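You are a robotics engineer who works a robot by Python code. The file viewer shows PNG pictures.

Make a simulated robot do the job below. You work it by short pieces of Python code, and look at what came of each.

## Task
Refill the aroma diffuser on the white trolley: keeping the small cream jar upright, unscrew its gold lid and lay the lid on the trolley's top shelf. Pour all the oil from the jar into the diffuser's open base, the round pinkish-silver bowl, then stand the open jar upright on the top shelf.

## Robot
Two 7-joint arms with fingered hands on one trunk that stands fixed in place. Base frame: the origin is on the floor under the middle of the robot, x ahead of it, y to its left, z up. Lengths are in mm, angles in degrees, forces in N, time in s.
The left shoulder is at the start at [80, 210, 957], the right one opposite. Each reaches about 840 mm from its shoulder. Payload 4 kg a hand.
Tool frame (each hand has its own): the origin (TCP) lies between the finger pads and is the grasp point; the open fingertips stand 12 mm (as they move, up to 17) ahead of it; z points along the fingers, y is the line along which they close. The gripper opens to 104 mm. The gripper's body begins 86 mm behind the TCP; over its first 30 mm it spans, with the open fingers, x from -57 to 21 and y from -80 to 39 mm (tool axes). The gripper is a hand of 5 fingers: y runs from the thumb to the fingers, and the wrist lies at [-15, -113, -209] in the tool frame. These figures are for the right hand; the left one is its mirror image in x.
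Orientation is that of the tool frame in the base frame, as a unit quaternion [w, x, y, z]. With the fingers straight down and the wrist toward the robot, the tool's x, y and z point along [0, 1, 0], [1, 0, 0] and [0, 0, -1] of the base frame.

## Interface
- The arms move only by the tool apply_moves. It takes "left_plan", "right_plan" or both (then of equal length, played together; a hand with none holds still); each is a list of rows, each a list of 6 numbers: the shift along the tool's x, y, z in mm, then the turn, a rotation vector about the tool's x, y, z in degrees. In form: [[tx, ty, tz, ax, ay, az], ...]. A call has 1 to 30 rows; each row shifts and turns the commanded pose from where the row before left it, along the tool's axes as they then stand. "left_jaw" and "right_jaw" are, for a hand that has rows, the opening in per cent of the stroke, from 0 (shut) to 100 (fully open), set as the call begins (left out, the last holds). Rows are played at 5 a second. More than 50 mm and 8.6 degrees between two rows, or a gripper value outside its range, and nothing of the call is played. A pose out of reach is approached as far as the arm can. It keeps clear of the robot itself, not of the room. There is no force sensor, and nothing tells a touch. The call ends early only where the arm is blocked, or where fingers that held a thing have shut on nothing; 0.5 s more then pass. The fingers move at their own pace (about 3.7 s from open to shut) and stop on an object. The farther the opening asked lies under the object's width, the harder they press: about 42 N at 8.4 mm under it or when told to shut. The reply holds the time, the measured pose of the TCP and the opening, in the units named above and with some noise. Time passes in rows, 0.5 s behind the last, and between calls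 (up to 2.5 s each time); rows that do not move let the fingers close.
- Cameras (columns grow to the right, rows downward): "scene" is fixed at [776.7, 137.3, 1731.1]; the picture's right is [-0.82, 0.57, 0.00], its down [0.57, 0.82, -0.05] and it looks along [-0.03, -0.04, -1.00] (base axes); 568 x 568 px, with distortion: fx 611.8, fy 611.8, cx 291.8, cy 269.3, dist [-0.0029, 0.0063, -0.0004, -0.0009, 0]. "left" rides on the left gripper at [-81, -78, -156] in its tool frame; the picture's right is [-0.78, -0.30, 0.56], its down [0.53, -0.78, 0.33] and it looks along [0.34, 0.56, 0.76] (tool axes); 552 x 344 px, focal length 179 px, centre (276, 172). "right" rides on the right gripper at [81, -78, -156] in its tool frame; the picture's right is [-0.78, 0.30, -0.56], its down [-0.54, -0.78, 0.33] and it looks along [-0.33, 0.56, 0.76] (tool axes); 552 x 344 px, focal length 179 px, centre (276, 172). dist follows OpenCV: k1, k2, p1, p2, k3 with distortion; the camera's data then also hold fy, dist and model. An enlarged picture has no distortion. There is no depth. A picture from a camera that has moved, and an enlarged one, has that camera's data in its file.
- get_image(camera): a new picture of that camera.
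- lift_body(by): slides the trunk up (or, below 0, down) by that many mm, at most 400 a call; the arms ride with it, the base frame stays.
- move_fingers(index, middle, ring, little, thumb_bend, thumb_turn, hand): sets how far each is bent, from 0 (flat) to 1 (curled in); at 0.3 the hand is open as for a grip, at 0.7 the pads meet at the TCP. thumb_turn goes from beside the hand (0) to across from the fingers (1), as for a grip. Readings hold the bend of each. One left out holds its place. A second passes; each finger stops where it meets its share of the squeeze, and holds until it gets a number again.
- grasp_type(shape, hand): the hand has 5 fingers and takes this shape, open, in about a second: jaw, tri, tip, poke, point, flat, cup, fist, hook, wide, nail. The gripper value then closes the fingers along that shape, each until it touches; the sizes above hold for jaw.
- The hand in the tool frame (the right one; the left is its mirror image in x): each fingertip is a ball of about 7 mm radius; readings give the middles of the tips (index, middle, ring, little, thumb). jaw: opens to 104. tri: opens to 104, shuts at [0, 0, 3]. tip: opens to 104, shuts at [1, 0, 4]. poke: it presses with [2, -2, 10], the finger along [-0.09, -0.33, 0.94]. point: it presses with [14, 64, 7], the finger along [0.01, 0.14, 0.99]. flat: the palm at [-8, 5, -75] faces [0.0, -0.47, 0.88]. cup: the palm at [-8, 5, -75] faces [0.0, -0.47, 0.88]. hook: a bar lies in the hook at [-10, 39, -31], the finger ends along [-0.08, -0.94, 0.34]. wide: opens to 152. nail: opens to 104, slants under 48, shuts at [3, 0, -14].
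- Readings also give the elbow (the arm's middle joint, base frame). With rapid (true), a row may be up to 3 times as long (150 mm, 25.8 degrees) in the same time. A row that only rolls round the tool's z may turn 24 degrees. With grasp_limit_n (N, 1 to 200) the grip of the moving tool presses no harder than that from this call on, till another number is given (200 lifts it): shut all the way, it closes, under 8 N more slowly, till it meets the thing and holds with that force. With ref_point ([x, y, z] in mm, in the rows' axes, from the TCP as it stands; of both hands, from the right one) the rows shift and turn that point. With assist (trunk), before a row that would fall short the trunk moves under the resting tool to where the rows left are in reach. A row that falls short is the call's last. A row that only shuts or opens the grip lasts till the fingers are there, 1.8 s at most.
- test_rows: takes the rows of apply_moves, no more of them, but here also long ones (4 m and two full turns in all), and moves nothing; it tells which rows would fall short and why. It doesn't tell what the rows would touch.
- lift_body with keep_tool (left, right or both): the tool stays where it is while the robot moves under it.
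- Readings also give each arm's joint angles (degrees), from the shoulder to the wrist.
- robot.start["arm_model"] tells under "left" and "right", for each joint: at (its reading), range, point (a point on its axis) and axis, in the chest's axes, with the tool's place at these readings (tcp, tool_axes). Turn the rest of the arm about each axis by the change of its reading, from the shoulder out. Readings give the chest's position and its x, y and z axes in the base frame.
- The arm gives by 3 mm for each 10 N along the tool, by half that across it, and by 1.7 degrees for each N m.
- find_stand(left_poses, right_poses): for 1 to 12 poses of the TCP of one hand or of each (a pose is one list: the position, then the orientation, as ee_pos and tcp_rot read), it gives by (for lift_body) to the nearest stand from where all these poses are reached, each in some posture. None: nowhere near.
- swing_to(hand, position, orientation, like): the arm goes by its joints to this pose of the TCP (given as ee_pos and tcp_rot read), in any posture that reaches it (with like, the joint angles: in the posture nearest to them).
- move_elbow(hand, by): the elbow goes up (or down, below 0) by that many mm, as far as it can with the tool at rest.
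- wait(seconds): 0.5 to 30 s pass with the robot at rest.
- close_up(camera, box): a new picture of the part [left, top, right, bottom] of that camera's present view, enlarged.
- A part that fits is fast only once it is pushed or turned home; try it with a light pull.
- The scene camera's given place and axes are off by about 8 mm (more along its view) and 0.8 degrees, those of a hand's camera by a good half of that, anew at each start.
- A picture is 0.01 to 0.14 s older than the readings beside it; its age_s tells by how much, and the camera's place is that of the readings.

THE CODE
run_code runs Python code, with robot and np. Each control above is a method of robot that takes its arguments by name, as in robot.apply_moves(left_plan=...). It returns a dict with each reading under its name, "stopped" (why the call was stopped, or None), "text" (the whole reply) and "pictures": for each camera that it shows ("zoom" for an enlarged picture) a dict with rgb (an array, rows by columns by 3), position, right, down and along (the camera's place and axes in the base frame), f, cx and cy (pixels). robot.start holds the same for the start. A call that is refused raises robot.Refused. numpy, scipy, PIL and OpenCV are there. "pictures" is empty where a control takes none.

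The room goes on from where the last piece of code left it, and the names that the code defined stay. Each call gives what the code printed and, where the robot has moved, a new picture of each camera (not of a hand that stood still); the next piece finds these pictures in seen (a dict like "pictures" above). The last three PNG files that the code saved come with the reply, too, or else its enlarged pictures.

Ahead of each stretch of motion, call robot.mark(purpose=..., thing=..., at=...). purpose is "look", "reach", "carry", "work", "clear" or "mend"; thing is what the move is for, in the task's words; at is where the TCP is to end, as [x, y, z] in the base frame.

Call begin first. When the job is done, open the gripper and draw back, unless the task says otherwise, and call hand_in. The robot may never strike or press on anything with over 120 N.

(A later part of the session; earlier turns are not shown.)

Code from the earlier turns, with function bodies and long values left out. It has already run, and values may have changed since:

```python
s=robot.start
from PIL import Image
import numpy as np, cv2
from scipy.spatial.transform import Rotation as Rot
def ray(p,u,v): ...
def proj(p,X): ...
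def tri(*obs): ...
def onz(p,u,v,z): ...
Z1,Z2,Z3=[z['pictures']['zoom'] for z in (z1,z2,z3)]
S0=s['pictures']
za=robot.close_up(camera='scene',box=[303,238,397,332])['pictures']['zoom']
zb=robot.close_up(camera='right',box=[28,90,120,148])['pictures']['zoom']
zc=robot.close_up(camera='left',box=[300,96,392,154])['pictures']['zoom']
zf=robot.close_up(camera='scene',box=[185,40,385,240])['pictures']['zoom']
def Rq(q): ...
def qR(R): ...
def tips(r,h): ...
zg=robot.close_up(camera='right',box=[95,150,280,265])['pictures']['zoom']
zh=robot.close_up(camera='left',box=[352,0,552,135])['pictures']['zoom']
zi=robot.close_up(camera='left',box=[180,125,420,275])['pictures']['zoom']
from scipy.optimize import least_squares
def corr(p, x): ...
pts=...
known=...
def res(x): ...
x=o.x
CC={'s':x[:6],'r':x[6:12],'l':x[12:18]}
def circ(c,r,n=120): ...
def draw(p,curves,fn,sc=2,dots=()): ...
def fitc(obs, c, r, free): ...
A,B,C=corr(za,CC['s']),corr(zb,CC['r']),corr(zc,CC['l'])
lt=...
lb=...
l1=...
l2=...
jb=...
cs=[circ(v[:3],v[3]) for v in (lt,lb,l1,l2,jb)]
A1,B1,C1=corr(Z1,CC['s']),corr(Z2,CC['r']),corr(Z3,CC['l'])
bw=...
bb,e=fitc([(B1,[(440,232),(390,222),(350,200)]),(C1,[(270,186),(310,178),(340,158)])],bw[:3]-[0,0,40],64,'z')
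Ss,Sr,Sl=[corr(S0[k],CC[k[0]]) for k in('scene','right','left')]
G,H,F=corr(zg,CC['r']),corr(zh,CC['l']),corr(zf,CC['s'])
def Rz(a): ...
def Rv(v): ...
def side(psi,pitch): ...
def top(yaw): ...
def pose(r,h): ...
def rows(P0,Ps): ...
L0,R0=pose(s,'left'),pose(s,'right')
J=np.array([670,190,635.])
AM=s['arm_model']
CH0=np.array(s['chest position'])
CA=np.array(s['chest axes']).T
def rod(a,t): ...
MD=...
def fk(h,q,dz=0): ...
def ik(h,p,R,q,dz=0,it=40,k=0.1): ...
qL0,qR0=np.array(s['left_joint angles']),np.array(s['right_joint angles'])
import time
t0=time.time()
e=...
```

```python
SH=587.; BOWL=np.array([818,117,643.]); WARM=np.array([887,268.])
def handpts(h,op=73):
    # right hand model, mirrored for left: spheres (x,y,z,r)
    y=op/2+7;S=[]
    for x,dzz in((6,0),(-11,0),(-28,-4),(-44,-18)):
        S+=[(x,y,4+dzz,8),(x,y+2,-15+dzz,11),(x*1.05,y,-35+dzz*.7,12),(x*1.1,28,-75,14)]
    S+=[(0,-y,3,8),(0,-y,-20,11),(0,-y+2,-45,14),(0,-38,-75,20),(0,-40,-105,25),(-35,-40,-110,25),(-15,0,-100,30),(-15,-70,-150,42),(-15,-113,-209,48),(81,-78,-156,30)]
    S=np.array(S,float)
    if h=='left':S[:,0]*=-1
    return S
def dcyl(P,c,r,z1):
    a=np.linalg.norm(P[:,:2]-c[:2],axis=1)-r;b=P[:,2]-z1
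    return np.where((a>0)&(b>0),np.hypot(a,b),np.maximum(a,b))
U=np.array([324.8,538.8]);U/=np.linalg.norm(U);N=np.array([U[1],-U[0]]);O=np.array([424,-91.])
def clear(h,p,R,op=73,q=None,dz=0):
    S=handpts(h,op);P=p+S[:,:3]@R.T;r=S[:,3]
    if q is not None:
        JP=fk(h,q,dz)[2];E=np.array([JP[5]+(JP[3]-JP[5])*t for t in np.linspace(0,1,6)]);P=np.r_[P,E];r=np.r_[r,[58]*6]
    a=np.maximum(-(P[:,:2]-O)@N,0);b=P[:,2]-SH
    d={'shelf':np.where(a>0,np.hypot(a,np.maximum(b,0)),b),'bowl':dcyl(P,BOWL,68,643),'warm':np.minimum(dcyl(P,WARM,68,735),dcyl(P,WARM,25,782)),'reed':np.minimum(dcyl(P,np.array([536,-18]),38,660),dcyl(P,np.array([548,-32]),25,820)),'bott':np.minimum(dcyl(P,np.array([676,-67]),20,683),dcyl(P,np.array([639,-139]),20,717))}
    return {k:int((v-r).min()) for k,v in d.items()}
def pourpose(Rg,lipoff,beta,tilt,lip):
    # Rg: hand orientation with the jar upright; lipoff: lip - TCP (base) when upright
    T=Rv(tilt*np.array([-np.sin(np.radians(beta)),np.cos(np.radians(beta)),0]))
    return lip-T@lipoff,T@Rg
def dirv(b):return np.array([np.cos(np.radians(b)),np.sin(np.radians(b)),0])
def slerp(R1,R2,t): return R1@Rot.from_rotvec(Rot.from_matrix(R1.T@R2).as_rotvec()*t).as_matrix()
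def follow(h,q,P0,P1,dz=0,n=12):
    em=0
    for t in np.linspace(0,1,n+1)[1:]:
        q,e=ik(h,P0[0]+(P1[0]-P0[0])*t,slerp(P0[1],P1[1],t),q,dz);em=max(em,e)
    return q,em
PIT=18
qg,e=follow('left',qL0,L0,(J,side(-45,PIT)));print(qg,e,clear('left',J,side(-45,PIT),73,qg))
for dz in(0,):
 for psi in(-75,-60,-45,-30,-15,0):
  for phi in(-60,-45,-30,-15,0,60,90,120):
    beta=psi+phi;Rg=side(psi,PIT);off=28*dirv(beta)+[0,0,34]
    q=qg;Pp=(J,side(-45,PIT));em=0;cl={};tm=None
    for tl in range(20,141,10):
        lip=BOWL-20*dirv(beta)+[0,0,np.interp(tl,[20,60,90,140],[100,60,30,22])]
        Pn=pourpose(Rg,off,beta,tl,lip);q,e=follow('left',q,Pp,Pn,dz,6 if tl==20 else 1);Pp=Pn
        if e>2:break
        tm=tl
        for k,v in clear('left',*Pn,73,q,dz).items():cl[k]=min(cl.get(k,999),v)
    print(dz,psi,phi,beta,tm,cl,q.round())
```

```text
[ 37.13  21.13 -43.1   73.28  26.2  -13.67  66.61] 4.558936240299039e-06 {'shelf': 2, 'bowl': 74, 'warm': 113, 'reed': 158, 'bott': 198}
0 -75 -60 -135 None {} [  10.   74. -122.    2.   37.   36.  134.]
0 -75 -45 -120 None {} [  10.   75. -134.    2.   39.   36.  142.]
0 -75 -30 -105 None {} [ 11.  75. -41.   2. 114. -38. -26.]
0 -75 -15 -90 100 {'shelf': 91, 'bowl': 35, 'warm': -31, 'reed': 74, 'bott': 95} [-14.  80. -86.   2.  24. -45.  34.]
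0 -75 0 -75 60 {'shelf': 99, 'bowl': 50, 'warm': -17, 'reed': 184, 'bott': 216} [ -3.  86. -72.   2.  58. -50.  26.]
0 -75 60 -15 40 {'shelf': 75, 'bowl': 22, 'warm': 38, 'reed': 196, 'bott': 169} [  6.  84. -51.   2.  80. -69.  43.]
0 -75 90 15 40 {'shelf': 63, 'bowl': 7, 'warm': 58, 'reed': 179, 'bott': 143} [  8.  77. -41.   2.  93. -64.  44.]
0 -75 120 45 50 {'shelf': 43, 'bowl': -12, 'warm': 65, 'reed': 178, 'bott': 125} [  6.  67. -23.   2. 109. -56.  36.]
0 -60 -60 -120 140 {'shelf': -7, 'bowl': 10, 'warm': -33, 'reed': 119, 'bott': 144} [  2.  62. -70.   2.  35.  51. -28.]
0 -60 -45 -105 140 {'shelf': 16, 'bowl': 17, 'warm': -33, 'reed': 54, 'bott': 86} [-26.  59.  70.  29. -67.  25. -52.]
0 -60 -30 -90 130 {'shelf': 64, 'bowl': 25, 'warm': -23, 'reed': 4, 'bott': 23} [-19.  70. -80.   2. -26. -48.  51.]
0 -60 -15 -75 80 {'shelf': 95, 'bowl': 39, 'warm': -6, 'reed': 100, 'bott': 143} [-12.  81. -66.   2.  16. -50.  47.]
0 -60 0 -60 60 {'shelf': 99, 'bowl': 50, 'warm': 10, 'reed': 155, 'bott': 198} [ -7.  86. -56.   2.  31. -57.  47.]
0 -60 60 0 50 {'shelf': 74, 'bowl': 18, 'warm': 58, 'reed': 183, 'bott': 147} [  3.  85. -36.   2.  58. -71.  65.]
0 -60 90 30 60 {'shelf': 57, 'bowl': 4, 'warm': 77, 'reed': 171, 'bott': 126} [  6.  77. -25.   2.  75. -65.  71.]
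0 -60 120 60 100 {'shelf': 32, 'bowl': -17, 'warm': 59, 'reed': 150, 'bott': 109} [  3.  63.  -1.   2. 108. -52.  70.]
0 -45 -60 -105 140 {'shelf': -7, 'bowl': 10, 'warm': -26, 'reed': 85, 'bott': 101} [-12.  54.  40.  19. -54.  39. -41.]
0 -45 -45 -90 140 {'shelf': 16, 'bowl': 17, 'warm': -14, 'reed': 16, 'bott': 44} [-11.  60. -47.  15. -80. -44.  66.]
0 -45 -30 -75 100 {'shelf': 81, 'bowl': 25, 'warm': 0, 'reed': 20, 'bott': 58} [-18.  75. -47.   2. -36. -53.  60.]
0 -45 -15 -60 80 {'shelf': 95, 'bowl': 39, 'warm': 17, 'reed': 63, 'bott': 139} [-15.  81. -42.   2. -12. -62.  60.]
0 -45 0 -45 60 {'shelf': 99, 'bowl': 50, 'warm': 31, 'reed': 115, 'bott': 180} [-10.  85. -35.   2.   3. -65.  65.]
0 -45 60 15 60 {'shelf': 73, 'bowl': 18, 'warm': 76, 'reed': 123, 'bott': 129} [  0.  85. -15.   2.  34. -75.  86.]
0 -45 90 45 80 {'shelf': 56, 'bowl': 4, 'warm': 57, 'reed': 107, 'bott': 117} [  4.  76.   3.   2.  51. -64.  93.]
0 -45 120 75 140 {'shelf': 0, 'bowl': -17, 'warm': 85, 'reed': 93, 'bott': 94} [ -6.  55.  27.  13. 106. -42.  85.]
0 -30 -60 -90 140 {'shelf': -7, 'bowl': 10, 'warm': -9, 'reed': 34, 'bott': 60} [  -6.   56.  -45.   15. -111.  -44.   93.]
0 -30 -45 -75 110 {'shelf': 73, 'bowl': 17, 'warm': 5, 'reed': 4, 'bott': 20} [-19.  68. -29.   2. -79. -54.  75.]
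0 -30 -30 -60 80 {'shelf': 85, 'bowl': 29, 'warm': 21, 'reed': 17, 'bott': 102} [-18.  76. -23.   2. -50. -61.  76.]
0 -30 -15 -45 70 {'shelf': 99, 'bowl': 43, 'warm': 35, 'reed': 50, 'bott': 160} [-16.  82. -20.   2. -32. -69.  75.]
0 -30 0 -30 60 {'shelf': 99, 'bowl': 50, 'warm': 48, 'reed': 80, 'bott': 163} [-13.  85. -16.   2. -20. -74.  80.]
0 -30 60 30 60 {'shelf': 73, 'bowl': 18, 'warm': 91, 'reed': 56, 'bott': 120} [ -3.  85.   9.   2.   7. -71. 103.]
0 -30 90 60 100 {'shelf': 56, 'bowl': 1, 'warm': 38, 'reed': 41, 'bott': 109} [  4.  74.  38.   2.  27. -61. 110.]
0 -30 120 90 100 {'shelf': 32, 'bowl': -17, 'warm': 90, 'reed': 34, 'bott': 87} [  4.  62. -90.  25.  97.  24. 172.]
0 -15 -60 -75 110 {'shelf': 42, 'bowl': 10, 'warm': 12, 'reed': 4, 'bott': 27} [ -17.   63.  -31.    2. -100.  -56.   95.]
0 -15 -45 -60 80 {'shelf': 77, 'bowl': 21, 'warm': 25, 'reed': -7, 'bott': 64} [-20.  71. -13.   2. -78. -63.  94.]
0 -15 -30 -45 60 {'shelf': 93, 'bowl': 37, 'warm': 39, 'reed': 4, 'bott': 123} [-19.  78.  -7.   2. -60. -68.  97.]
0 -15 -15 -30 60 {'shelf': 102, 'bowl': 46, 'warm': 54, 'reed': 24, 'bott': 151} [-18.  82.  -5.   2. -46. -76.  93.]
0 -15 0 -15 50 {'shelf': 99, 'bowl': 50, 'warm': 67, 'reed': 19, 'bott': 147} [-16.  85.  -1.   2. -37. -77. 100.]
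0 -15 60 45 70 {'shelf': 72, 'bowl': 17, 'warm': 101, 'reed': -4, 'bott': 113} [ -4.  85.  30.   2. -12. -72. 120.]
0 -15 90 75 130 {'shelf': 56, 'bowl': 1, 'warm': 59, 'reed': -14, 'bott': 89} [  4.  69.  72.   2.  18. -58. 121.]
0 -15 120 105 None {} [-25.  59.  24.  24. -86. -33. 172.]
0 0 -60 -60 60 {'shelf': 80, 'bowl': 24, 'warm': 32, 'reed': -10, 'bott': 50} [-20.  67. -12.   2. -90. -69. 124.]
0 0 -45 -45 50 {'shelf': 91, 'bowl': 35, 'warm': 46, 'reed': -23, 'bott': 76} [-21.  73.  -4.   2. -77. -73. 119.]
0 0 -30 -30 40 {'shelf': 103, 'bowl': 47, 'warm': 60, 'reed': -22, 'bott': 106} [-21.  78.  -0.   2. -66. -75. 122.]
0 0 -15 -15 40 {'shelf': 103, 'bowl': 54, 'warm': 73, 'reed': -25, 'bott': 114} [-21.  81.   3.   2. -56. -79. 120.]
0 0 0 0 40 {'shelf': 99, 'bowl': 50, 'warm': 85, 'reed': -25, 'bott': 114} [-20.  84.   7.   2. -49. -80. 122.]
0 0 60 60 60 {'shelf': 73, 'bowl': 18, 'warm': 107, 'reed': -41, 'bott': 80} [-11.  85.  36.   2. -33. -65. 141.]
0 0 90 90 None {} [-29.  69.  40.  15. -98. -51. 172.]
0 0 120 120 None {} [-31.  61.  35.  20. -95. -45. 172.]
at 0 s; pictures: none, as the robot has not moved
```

```python
def jarpts(lip,beta,tilt):
    T=Rv(tilt*np.array([-np.sin(np.radians(beta)),np.cos(np.radians(beta)),0]))
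    P=np.r_[circ([0,0,0],28,16),circ([0,0,-20],37,16),circ([0,0,-50],37,16),circ([0,0,-82],37,16)]-28*dirv(beta)
    return lip+P@T.T
def jclear(lip,beta,tilt):
    P=jarpts(lip,beta,tilt);return {'jb':int(dcyl(P,BOWL,68,643).min()),'jw':int(dcyl(P,WARM,68,735).min())}
W6=fk('left',qL0);W6=W6[1].T@(W6[2][5]-W6[0]);print(W6)
def reachm(p,R,dz): return 600-np.linalg.norm(p+R@W6-np.array([80,210,957+dz]))
qq=qL0.copy();qq[3]=2;P=fk('left',qq)[2];print(np.linalg.norm(P[5]-P[1]))
for PIT in(10,18):
 for dz in(0,-100,-180):
  for tl in(50,80,100,120,135):
    best=[]
    for beta in range(-130,130,10):
      for phi in list(range(-100,0,5))+list(range(60,150,10)):
        psi=beta-phi
        if not -100<psi<10:continue
        lip=BOWL-20*dirv(beta)+[-8,-4,np.interp(tl,[20,60,90,140],[100,55,35,30])]
        p,R=pourpose(side(psi,PIT),28*dirv(beta)+[0,0,32],beta,tl,lip)
        rm=reachm(p,R,dz)
        if rm<0:continue
        c=clear('left',p,R);c.update(jclear(lip,beta,tl));c['reach']=int(rm)
        best.append((min(c.values()),beta,phi,psi,c))
    best.sort(key=lambda t:-t[0]);print(PIT,dz,tl,best[0])
```

```text
[  14.96 -113.5  -209.27]
599.2535005102482
10 0 50 (18, -10, -5, -5, {'shelf': 104, 'bowl': 55, 'warm': 86, 'reed': 32, 'bott': 133, 'jb': 18, 'jw': 93, 'reach': 22})
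10 0 80 (24, -60, -35, -25, {'shelf': 84, 'bowl': 28, 'warm': 34, 'reed': 26, 'bott': 96, 'jb': 24, 'jw': 39, 'reach': 39})
10 0 100 (23, -70, -35, -35, {'shelf': 88, 'bowl': 32, 'warm': 30, 'reed': 26, 'bott': 60, 'jb': 28, 'jw': 23, 'reach': 28})
10 0 120 (20, -80, -70, -10, {'shelf': 22, 'bowl': 28, 'warm': 66, 'reed': 43, 'bott': 58, 'jb': 32, 'jw': 20, 'reach': 21})
10 0 135 (25, -90, -55, -35, {'shelf': 34, 'bowl': 38, 'warm': 68, 'reed': 58, 'bott': 68, 'jb': 30, 'jw': 25, 'reach': 41})
10 -100 50 (18, -10, -5, -5, {'shelf': 104, 'bowl': 55, 'warm': 86, 'reed': 32, 'bott': 133, 'jb': 18, 'jw': 93, 'reach': 28})
10 -100 80 (24, -60, -35, -25, {'shelf': 84, 'bowl': 28, 'warm': 34, 'reed': 26, 'bott': 96, 'jb': 24, 'jw': 39, 'reach': 56})
10 -100 100 (23, -70, -35, -35, {'shelf': 88, 'bowl': 32, 'warm': 30, 'reed': 26, 'bott': 60, 'jb': 28, 'jw': 23, 'reach': 45})
10 -100 120 (20, -80, -70, -10, {'shelf': 22, 'bowl': 28, 'warm': 66, 'reed': 43, 'bott': 58, 'jb': 32, 'jw': 20, 'reach': 63})
10 -100 135 (25, -90, -55, -35, {'shelf': 34, 'bowl': 38, 'warm': 68, 'reed': 58, 'bott': 68, 'jb': 30, 'jw': 25, 'reach': 75})
10 -180 50 (18, -10, -5, -5, {'shelf': 104, 'bowl': 55, 'warm': 86, 'reed': 32, 'bott': 133, 'jb': 18, 'jw': 93, 'reach': 20})
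10 -180 80 (24, -60, -35, -25, {'shelf': 84, 'bowl': 28, 'warm': 34, 'reed': 26, 'bott': 96, 'jb': 24, 'jw': 39, 'reach': 56})
10 -180 100 (23, -70, -35, -35, {'shelf': 88, 'bowl': 32, 'warm': 30, 'reed': 26, 'bott': 60, 'jb': 28, 'jw': 23, 'reach': 46})
10 -180 120 (20, -80, -70, -10, {'shelf': 22, 'bowl': 28, 'warm': 66, 'reed': 43, 'bott': 58, 'jb': 32, 'jw': 20, 'reach': 85})
10 -180 135 (25, -90, -55, -35, {'shelf': 34, 'bowl': 38, 'warm': 68, 'reed': 58, 'bott': 68, 'jb': 30, 'jw': 25, 'reach': 91})
18 0 50 (18, 40, 60, -20, {'shelf': 72, 'bowl': 18, 'warm': 115, 'reed': 102, 'bott': 118, 'jb': 19, 'jw': 121, 'reach': 50})
18 0 80 (21, -70, -45, -25, {'shelf': 79, 'bowl': 23, 'warm': 28, 'reed': 23, 'bott': 65, 'jb': 24, 'jw': 21, 'reach': 34})
18 0 100 (12, 70, 80, -10, {'shelf': 68, 'bowl': 12, 'warm': 65, 'reed': 143, 'bott': 100, 'jb': 28, 'jw': 114, 'reach': 19})
18 0 120 (16, 80, 80, 0, {'shelf': 75, 'bowl': 19, 'warm': 64, 'reed': 153, 'bott': 99, 'jb': 32, 'jw': 95, 'reach': 16})
18 0 135 (24, -90, -50, -40, {'shelf': 24, 'bowl': 40, 'warm': 72, 'reed': 31, 'bott': 51, 'jb': 30, 'jw': 25, 'reach': 24})
18 -100 50 (18, 40, 60, -20, {'shelf': 72, 'bowl': 18, 'warm': 115, 'reed': 102, 'bott': 118, 'jb': 19, 'jw': 121, 'reach': 52})
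18 -100 80 (24, -60, -30, -30, {'shelf': 87, 'bowl': 31, 'warm': 33, 'reed': 30, 'bott': 99, 'jb': 24, 'jw': 39, 'reach': 29})
18 -100 100 (17, -70, -35, -35, {'shelf': 88, 'bowl': 32, 'warm': 33, 'reed': 17, 'bott': 45, 'jb': 28, 'jw': 23, 'reach': 25})
18 -100 120 (19, 80, 80, 0, {'shelf': 75, 'bowl': 19, 'warm': 64, 'reed': 153, 'bott': 99, 'jb': 32, 'jw': 95, 'reach': 31})
18 -100 135 (24, -90, -50, -40, {'shelf': 24, 'bowl': 40, 'warm': 72, 'reed': 31, 'bott': 51, 'jb': 30, 'jw': 25, 'reach': 59})
18 -180 50 (18, 40, 60, -20, {'shelf': 72, 'bowl': 18, 'warm': 115, 'reed': 102, 'bott': 118, 'jb': 19, 'jw': 121, 'reach': 41})
18 -180 80 (24, -60, -30, -30, {'shelf': 87, 'bowl': 31, 'warm': 33, 'reed': 30, 'bott': 99, 'jb': 24, 'jw': 39, 'reach': 27})
18 -180 100 (17, -70, -35, -35, {'shelf': 88, 'bowl': 32, 'warm': 33, 'reed': 17, 'bott': 45, 'jb': 28, 'jw': 23, 'reach': 27})
18 -180 120 (19, 80, 80, 0, {'shelf': 75, 'bowl': 19, 'warm': 64, 'reed': 153, 'bott': 99, 'jb': 32, 'jw': 95, 'reach': 31})
18 -180 135 (24, -90, -50, -40, {'shelf': 24, 'bowl': 40, 'warm': 72, 'reed': 31, 'bott': 51, 'jb': 30, 'jw': 25, 'reach': 75})
at 0 s; pictures: none, as the robot has not moved
```

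```python
PIT=16;Rg=side(-45,PIT)
for Q,psi,y0,y1 in (([430,90,700],-75,-110,190),([410,70,700],-75,-130,210),([470,110,700],-70,-90,160),([420,60,670],-75,-120,210)):
    Q=np.array(Q,float);Rh=side(psi,PIT);Lq=Q+[0,0,29]
    Lp=[(J-100*Rg[:,2],Rg),(J,Rg),(Q,Rh)]
    Rp=[R0,R0,(Lq+[0,0,70],top(y0)),(Lq,top(y0))]+[(Lq,top(y)) for y in np.arange(y0+20,y1+1,20)]
    Lp+= [Lp[-1]]*(len(Rp)-3)
    t=robot.test_rows(left_plan=rows(L0,Lp),right_plan=rows(R0,Rp));print(Q,len(Rp),t['text'].split('\nleft fingertips')[0])
```

```text
[430.  90. 700.] 19 right hand would fall short: row 3, 4 (row 3: the arm would meet the robot's body; short by 39.0 mm and 13.0 degrees; another posture of the arm reaches the last pose; with assist the robot looks for a place from which the rows are in reach)
[410.  70. 700.] 21 right hand would fall short: row 3, 4, 5, 7, 8, 9, 10, 11, 12, 13, 14, 15, 16, 17, 18, 19, 20, 21 (row 3: the arm would meet the robot's body; short by 71.0 mm and 30.0 degrees; another posture of the arm reaches the last pose; with assist the robot looks for a place from which the rows are in reach)
[470. 110. 700.] 16 every row is in reach
[420.  60. 670.] 20 right hand would fall short: row 3, 6, 7, 8, 9, 10, 11, 12, 13, 14, 15, 16, 17, 18, 19, 20 (row 3: the arm would meet the robot's body; short by 30.0 mm and 12.0 degrees; another posture of the arm reaches the last pose; with assist the robot looks for a place from which the rows are in reach)
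at 0 s; pictures: scene
```

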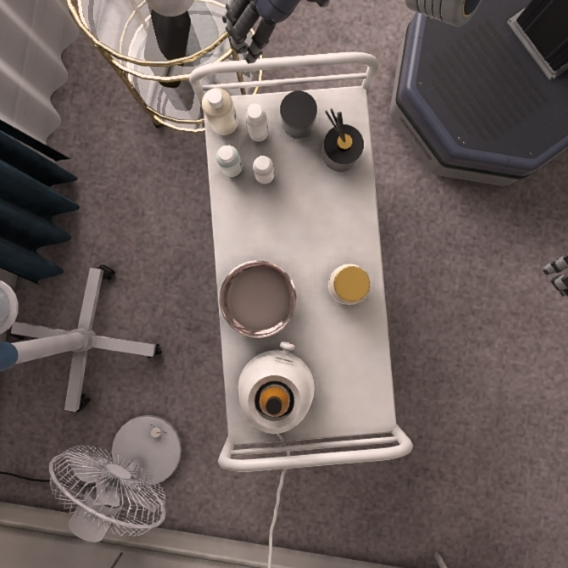

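```python
CMD={'left':(L0[0].copy(),top(0)),'right':(R0[0].copy(),top(0))}
def ease(t): return 0.5*t+0.5*(t*t*(3-2*t))
def sample(fs,mm=40,deg=8.0,nmin=3):
    for n in range(nmin,200):
        out=[[f(ease(t)) for t in np.linspace(0,1,n+1)] for f in fs]
        if all((lambda r:np.linalg.norm(r[:,:3],axis=1).max()<=mm and np.linalg.norm(r[:,3:],axis=1).max()<=deg)(np.array(rows(P[0],P[1:]))) for P in out): return [P[1:] for P in out]
def curve(h,p,R,via=(),rt=(0,1)):
    p0,R0_=CMD[h];C=[p0]+[np.array(v,float) for v in via]+[np.array(p,float)]
    def f(t):
        c=C
        while len(c)>1:c=[a+(b-a)*t for a,b in zip(c[:-1],c[1:])]
        return c[0],slerp(R0_,R,np.clip((t-rt[0])/(rt[1]-rt[0]),0,1))
    return f
def rep(r,hs=('left','right')):
    print('t',r['t'],'stopped',r['stopped'])
    for h in hs:
        p,R=pose(r,h);print(h,p,'err',p-CMD[h][0],np.degrees(Rot.from_matrix(R@CMD[h][1].T).as_rotvec()),'open',r[h+'_opening'],r[h+'_bend'],'q',r[h+'_joint angles'])
def play(left=None,right=None,test=False,**kw):
    global last
    D={h:P for h,P in(('left',left),('right',right)) if P is not None};n=len(next(iter(D.values())))
    if test:
        t=robot.test_rows(**{h+'_plan':rows(CMD[h],P) for h,P in D.items()});tx=t['text'];print(n,[l for l in tx.split('\n') if 'fingertips at' not in l]);return 'every row' in tx
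    for i in range(0,n,30):
        r=robot.apply_moves(**{h+'_plan':rows(CMD[h],P[i:i+30]) for h,P in D.items()},**(kw if i==0 else {}))
        for h,P in D.items():CMD[h]=P[i:i+30][-1]
        last=r
        if r['stopped']:print(r['text']);break
    rep(r);return r
Rg=side(-45,PIT);pre=J+[0,0,5]-85*Rg[:,2]
P,=sample([curve('left',pre,Rg,via=[pre-110*Rg[:,2]+[0,0,20]],rt=(0,.92))])
print(len(P),[min(clear('left',*p,104).values()) for p in P])
if play(left=P,test=True):
    robot.mark(purpose='reach',thing='small cream jar',at=[670,190,636])
    r=play(left=P);print(r['text'])
```

```text
15 [332, 327, 306, 280, 251, 221, 193, 164, 137, 113, 91, 72, 57, 45, 37]
15 ['every row is in reach']
t 4.1 stopped None
left [610.2 248.2 663.2] err [-2.02  0.42 -0.23] [ 0.24  0.01 -0.05] open 103.5 [0.3, 0.3, 0.3, 0.3, 0.3, 0.97] q [65.8, 13.6, -56.9, 87.9, 52.1, -23.7, 38.1]
right [ 574.9 -136.1  955.2] err [-1.5 -1.  -0.4] [-0.08  0.08  0.  ] open 103.4 [0.3, 0.3, 0.3, 0.3, 0.3, 0.97] q [-25.0, 82.3, 22.7, 79.1, -34.6, -115.5, -13.7]
t: 4.1
left_ee_pos: [610.2, 248.2, 663.2]
left_tcp_rot: [0.555, 0.307, 0.738, -0.229]
left_opening: 103.5
left_shape: jaw
left_bend: [0.3, 0.3, 0.3, 0.3, 0.3, 0.97]
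left_fingertips: [[-6.0, 58.2, 3.7], [11.3, 58.2, 4.0], [27.8, 59.6, 0.2], [42.9, 56.5, -19.0], [0.3, -58.8, 2.8]]
left_joint angles: [65.8, 13.6, -56.9, 87.9, 52.1, -23.7, 38.1]
left_elbow: [87.3, 271.5, 663.2]
right_ee_pos: [574.9, -136.1, 955.2]
right_tcp_rot: [0.0, 0.707, 0.707, -0.001]
right_opening: 103.4
right_shape: jaw
right_bend: [0.3, 0.3, 0.3, 0.3, 0.3, 0.97]
right_fingertips: [[5.8, 58.4, 2.1], [-10.6, 58.6, 4.2], [-28.4, 59.1, 0.1], [-43.2, 57.3, -18.9], [0.2, -59.4, 2.1]]
right_joint angles: [-25.0, 82.3, 22.7, 79.1, -34.6, -115.5, -13.7]
right_elbow: [344.9, -77.9, 898.2]
left joints allow a turn about the tool's z of: [0.0, -170.0]
trunk travel left (down, up): [-332.0, 508.0]
chest position: [1.9, 0.8, 955.8]
chest axes: [[1.0, 0.0, -0.0026], [0.0, 1.0, -0.0007], [0.0026, 0.0007, 1.0]]
at 4 s; pictures: scene, left
```

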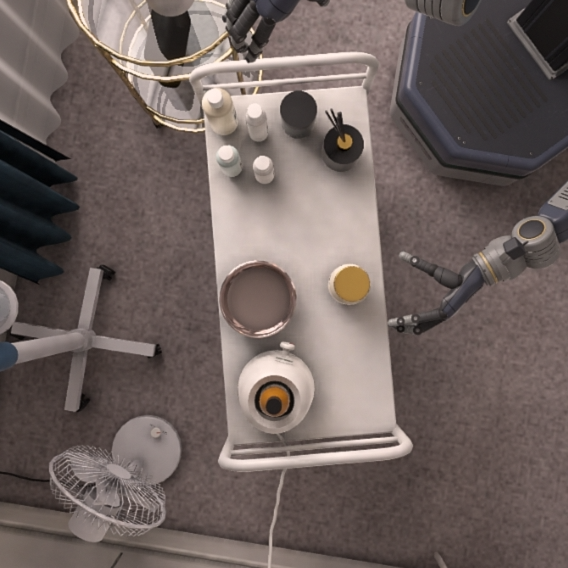

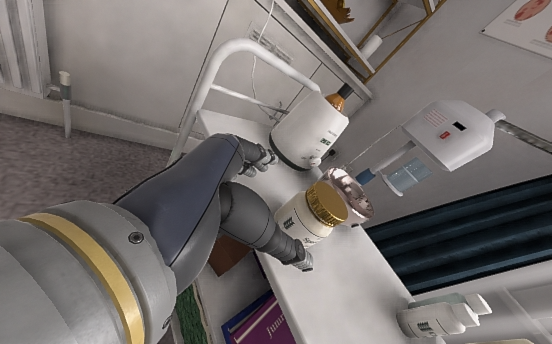

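```python
r1=last
CMD['left']=(pose(r1,'left')[0],CMD['left'][1]);CMD['right']=(pose(r1,'right')[0],CMD['right'][1])
ya=robot.close_up(camera='scene',box=[320,230,440,350])['pictures']['zoom']
yb=robot.close_up(camera='left',box=[240,160,395,257])['pictures']['zoom']
yc=robot.close_up(camera='left',box=[230,75,400,181])['pictures']['zoom']
cs=[circ([670,190,671],30.5),circ([670,190,656],31),circ([670,190,635.5],36.5),circ([670,190,587],36)]
draw(corr(ya,CC['s']),cs[:1],'a.png',dots=tips(r1,'left'));draw(corr(yb,CC['l']),cs,'b.png');draw(corr(yc,CC['l']),[],'c.png',dots=tips(r1,'left'))
```

```text
at 4 s; pictures: a.png, b.png, c.png
```

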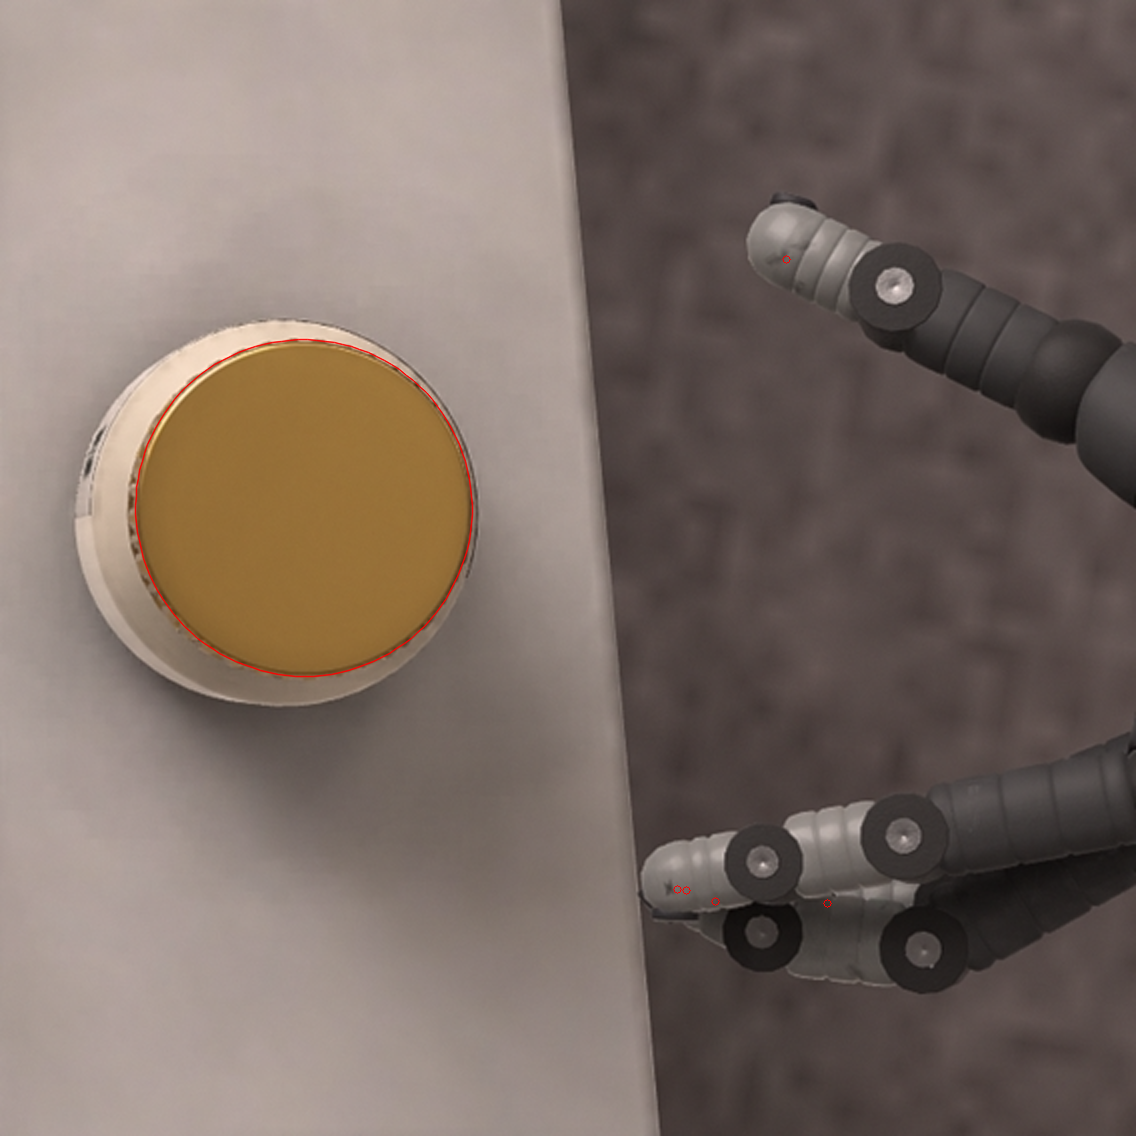

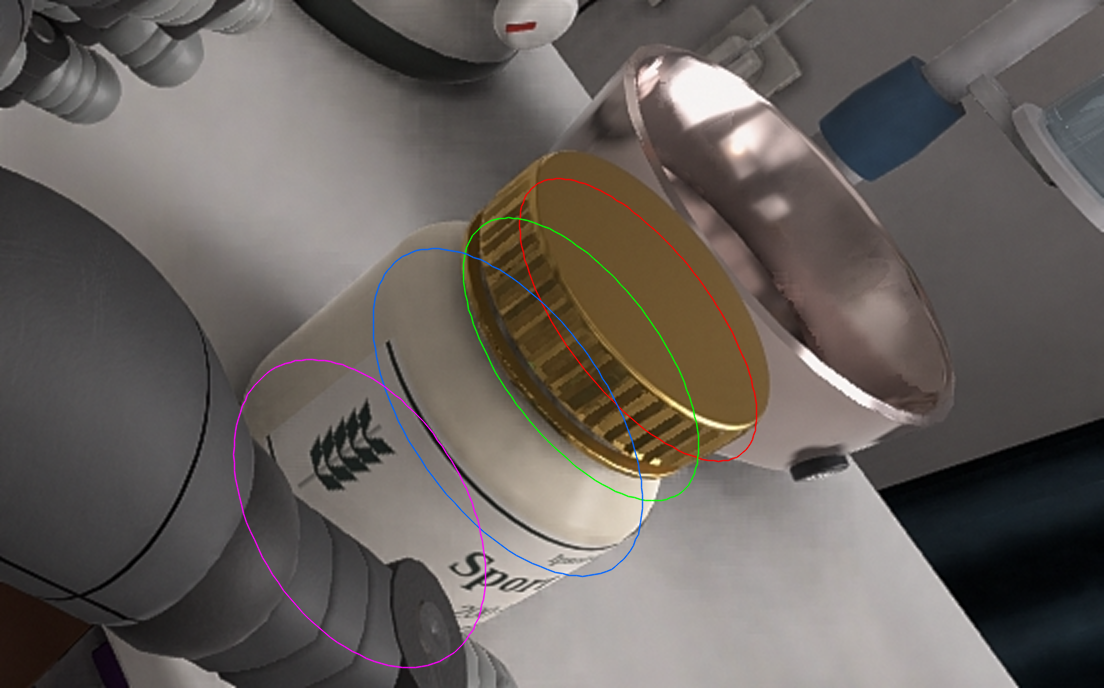

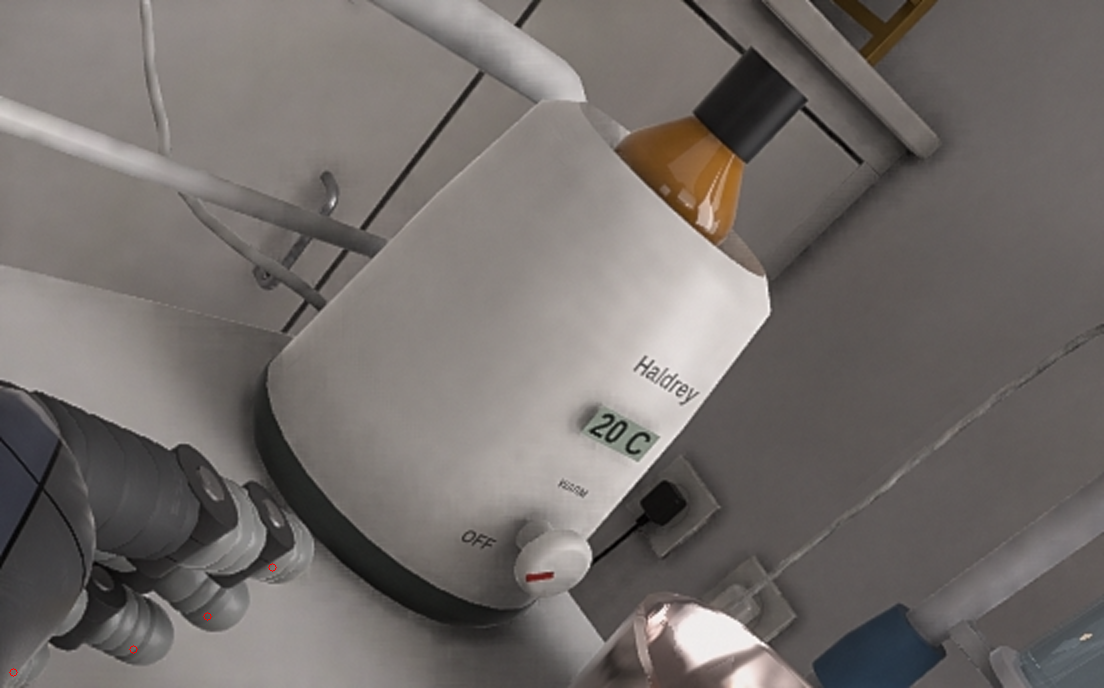

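```python
def h2(L): return [((u+.5)/2-.5,(v+.5)/2-.5) for u,v in L]
def cres(p,v,uv):
    q=proj(p,circ(v[:3],v[3],361));o=[]
    for w in uv:
        w=np.array(w,float);i=np.argmin(np.linalg.norm((q[:-1]+q[1:])/2-w,axis=1));t=q[i+1]-q[i];t/=np.linalg.norm(t);d=w-q[i];o.append(t[0]*d[1]-t[1]*d[0])
    return np.array(o)
circs={'lid':[('s',za,[(191,277),(297,171),(404,276),(297,383)]),('r',zb,[(97,95),(210,28),(384,130),(275,193),(160,169),(330,61)]),('l',zc,h2([(371,285),(545,137),(642,215),(465,368),(580,326),(450,172)])),('l',yb,h2([(570,151),(536,185),(565,285),(650,392),(735,428),(769,385),(740,293),(660,198)]))],
'bowl':[('s',Z1,[(55,167),(164,58),(273,167),(164,277)]),('r',Z2,[(309,105),(380,61),(511,160),(450,209),(360,180),(470,92)]),('l',Z3,[(211,133),(320,38),(366,70),(250,164),(250,68)]),('l',yb,h2([(660,44),(624,80),(660,182),(800,355),(925,423),(955,385),(900,250),(780,113)]))]}
pts.pop('lid');pts.pop('bowl')
pts['cap']=[('s',Z1,209,472),('l',Z3,49,73),('l',yc,389,36)]
pts['red']=[('l',yc,270,288),('l',zc,103,41),('r',Z2,286,57)]
known=known[:4]+[('s',ya,tips(r1,'left')[4],393.3,121.8),('s',ya,tips(r1,'left')[0],339.8,438.8)]+[('l',yc,tips(r1,'left')[i],*uv) for i,uv in enumerate(h2([(282,552),(217,600),(141,634)]))]+[known[5]]
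sg=[7,9,7,9,2,2,2,2,2,4]
names=list(pts)
def res(x):
    c={'s':x[:6],'r':x[6:12],'l':x[12:18]};r=[]
    r+=list(c['s']/[8,8,12,.8,.8,.8])+list(c['r']/[4.5,4.5,6,.45,.45,.45])+list(c['l']/[4.5,4.5,6,.45,.45,.45])
    for i,n in enumerate(circs):
        for k,p,uv in circs[n]: r+=list(cres(corr(p,c[k]),x[18+4*i:22+4*i],uv)/2)
    for i,n in enumerate(names):
        X=x[26+3*i:29+3*i]
        for k,p,u,v in pts[n]: r+=list((proj(corr(p,c[k]),X)[0]-[u,v])/2)
    for (k,p,X,u,v),g in zip(known,sg): r+=list((proj(corr(p,c[k]),X)[0]-[u,v])/g)
    return np.array(r)
x0=np.r_[x[:18],670,190,671,30,818,117,643,67,np.concatenate([tri(*[o[1:] for o in pts[n]])[0] for n in names])]
o=least_squares(res,x0);x=o.x
CC={'s':x[:6],'r':x[6:12],'l':x[12:18]};print(CC,o.cost)
sd=np.sqrt(np.diag(np.linalg.inv(o.jac.T@o.jac)));print(x[18:22],sd[18:22],x[22:26],sd[22:26])
for i,n in enumerate(names):print(n,x[26+3*i:29+3*i])
print(o.fun)
LT=x[18:22].copy()
YB,B,C=corr(yb,CC['l']),corr(zb,CC['r']),corr(zc,CC['l'])
cs=[circ(LT[:3],LT[3]),circ(LT[:3]-[0,0,14],31),circ(LT[:3]-[0,0,27],36),circ(LT[:3]-[0,0,35],36.3),circ(LT[:3]-[0,0,82],35)]
draw(YB,cs,'a.png');draw(B,cs,'b.png');draw(C,cs,'c.png')
```

```text
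{'s': array([ 9.06,  3.04,  7.85, -0.66,  0.26,  0.51]), 'r': array([ 4.12, -3.65,  7.37,  0.38,  0.54, -0.1 ]), 'l': array([-6.37,  6.44, -0.64,  0.3 , -0.3 ,  0.07])} 23.60731763096619
[671.99 192.45 673.67  30.09] [0.6  0.47 0.73 0.17] [820.25 118.88 645.53  67.64] [1.04 0.72 0.99 0.39]
b1 [677.74 -64.94 684.86]
b2 [ 718.75 -113.11  694.88]
b3 [ 640.57 -137.11  718.5 ]
b4 [ 682.   -190.01  735.32]
cup [ 567.83 -110.54  663.73]
reed [537.27 -16.1  668.21]
cap [889.1  270.23 780.94]
red [817.85 218.14 633.64]
[ 1.13  0.38  0.65 -0.83  0.33  0.64  0.92 -0.81  1.23  0.84  1.2  -0.22
 -1.42  1.43 -0.11  0.67 -0.66  0.17  0.46  0.2   0.2  -0.11  0.52  0.19
  0.93 -0.34 -0.65 -1.79  0.55  0.1  -0.67 -0.32 -0.63 -0.65  0.01 -0.34
  0.19  1.04 -0.2  -0.09  0.68  0.13 -0.05  0.39 -0.05 -0.1   0.28  0.1
  0.05  0.73 -2.14 -0.47  0.27 -0.71  1.08  0.12 -1.24  0.09  0.57  0.34
  0.04 -0.58  0.22  0.81  0.25 -0.28  0.15 -0.43 -0.16  0.41 -0.03 -0.04
 -0.22 -0.03 -0.26  0.01  0.15  0.11  0.11  0.19  0.06  0.07  0.11  0.17
  0.08  0.4  -0.52  0.46  0.13 -0.57  0.    0.24  0.32  0.18 -0.28  0.43
  0.12  0.35  0.53  0.21 -0.11  0.37  0.43 -0.2  -0.12  0.08 -0.22 -0.11
  0.12 -0.06 -0.7   0.29  0.26 -0.14 -0.34  0.11  0.31 -0.09  0.33 -0.73
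 -1.03 -0.39  0.25 -0.78  0.71 -0.59  0.47  1.38 -2.31]
at 4 s; pictures: a.png, b.png, c.png
```

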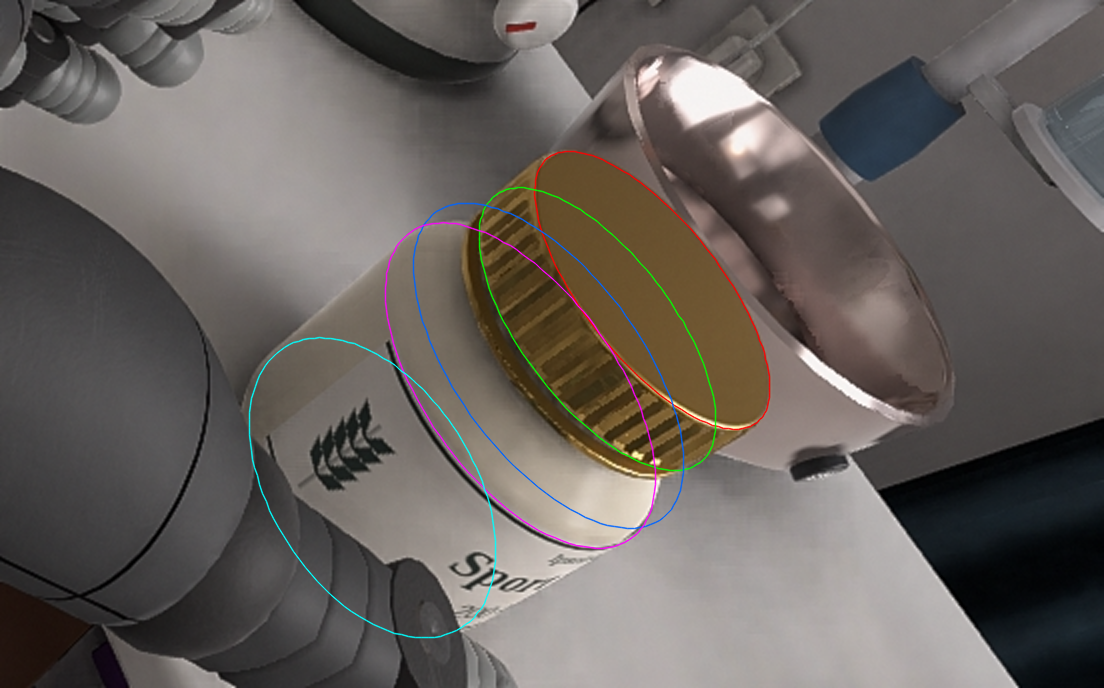

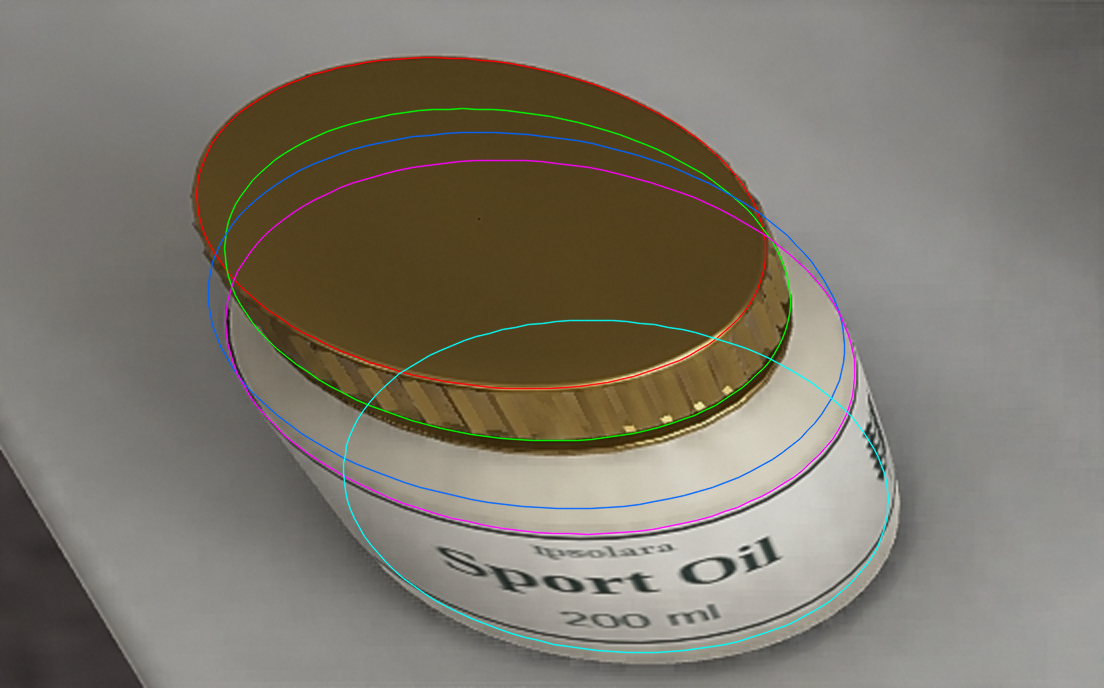

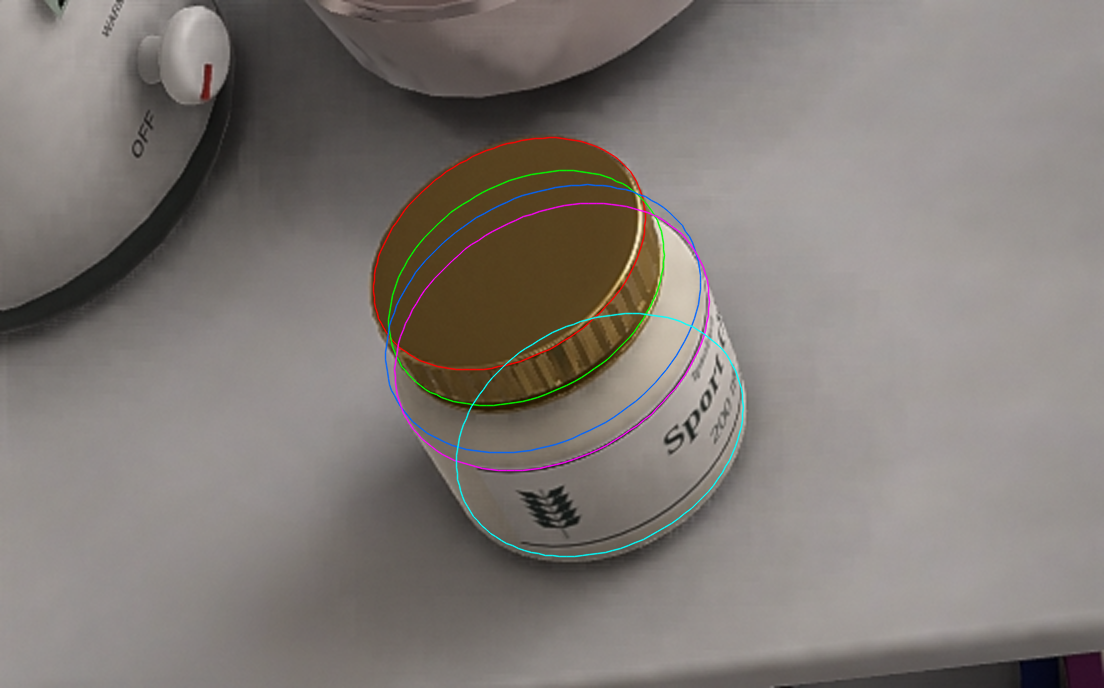

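```python
A1=corr(Z1,CC['s']);YC=corr(yc,CC['l'])
def plane(p,a,b):
    o,d1=ray(p,*a);_,d2=ray(p,*b);return o,np.cross(d1,d2)
def hit(p,uv,pl):
    o,d=ray(p,*uv);return o+d*((pl[0]-o)@pl[1])/(d@pl[1])
pl=plane(A1,(39.5,0),(78,550))
for uv in h2([(868,470),(1019,686),(570,76)]):print(hit(YB,uv,pl))
pl2=plane(A1,(260,555),(540,536))
for uv in h2([(10,266),(280,332)]):print(hit(YC,uv,pl2))
for uv in [(400,56),(550,2)]:print(hit(corr(Z3,CC['l']),uv,pl))
print(fitc([(YC,h2([(254,425),(290,510),(380,595),(460,627)])),(corr(Z2,CC['r']),[(290,76),(230,53)])],[889,270,589],67,'zr'))
print(fitc([(A1,[(108,425),(325,425),(200,313)])],[889,270,600],67,'xyr'))
```

```text
[846.8   15.16 587.17]
[807.35 -50.25 585.63]
[939.48 166.97 582.43]
[816.38 420.25 587.89]
[928.88 349.96 590.56]
[841.17   3.56 576.84]
[782.86 -92.27 578.33]
(array([889.  , 270.  , 582.72,  63.17]), np.float64(1.3))
(array([888.94, 269.77, 600.  ,  69.74]), np.float64(0.0))
at 4 s; pictures: none, as the robot has not moved
```

```python
SH=588.;BOWL=np.array([820.3,118.9,645.5]);WARM=np.array([889,270.])
PIT=17;Rg=side(-45,PIT);Jg=np.array([672,192.4,634.])
P,=sample([curve('left',Jg,Rg,via=[Jg-35*Rg[:,2]])],mm=20)
robot.mark(purpose='reach',thing='small cream jar',at=Jg.tolist())
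r=play(left=P)
r=play(left=[CMD['left']]*2,left_jaw=59);print(r['left_fingertips'])
r2=r
ya2=robot.close_up(camera='scene',box=[305,230,425,350])['pictures']['zoom']
yb2=robot.close_up(camera='left',box=[190,130,390,255])['pictures']['zoom']
draw(corr(ya2,CC['s']),cs[:1],'a.png',dots=tips(r,'left'));draw(corr(yb2,CC['l']),cs,'b.png',dots=tips(r,'left'))
```

```text
t 5.7 stopped None
left [672.5 192.5 636.8] err [0.5 0.1 2.8] [-0.19 -0.19 -0.14] open 103.5 [0.3, 0.3, 0.3, 0.3, 0.3, 0.97] q [37.1, 20.9, -42.4, 72.8, 32.2, -12.4, 61.0]
right [ 574.8 -136.3  955.2] err [-0.1 -0.2  0. ] [-0.08  0.08  0.  ] open 103.4 [0.3, 0.3, 0.3, 0.3, 0.3, 0.97] q [-25.0, 82.3, 22.6, 79.1, -34.6, -115.6, -13.7]
t 7.6 stopped None
left [672.2 192.3 637.2] err [ 0.2 -0.1  3.2] [-0.19 -0.19 -0.14] open 60.9 [0.45, 0.43, 0.45, 0.5, 0.5, 1.0] q [37.0, 20.9, -42.3, 72.9, 32.0, -12.4, 61.0]
right [ 574.8 -136.4  955.2] err [-0.1 -0.3  0. ] [-0.08  0.08  0.  ] open 103.4 [0.3, 0.3, 0.3, 0.3, 0.3, 0.97] q [-25.0, 82.3, 22.7, 79.1, -34.6, -115.5, -13.7]
[[-5.7, 38.3, 3.8], [11.2, 41.7, 3.2], [27.0, 40.7, 0.1], [42.2, 36.1, -11.3], [-0.3, -38.6, 2.4]]
at 8 s; pictures: scene, left, a.png, b.png
```

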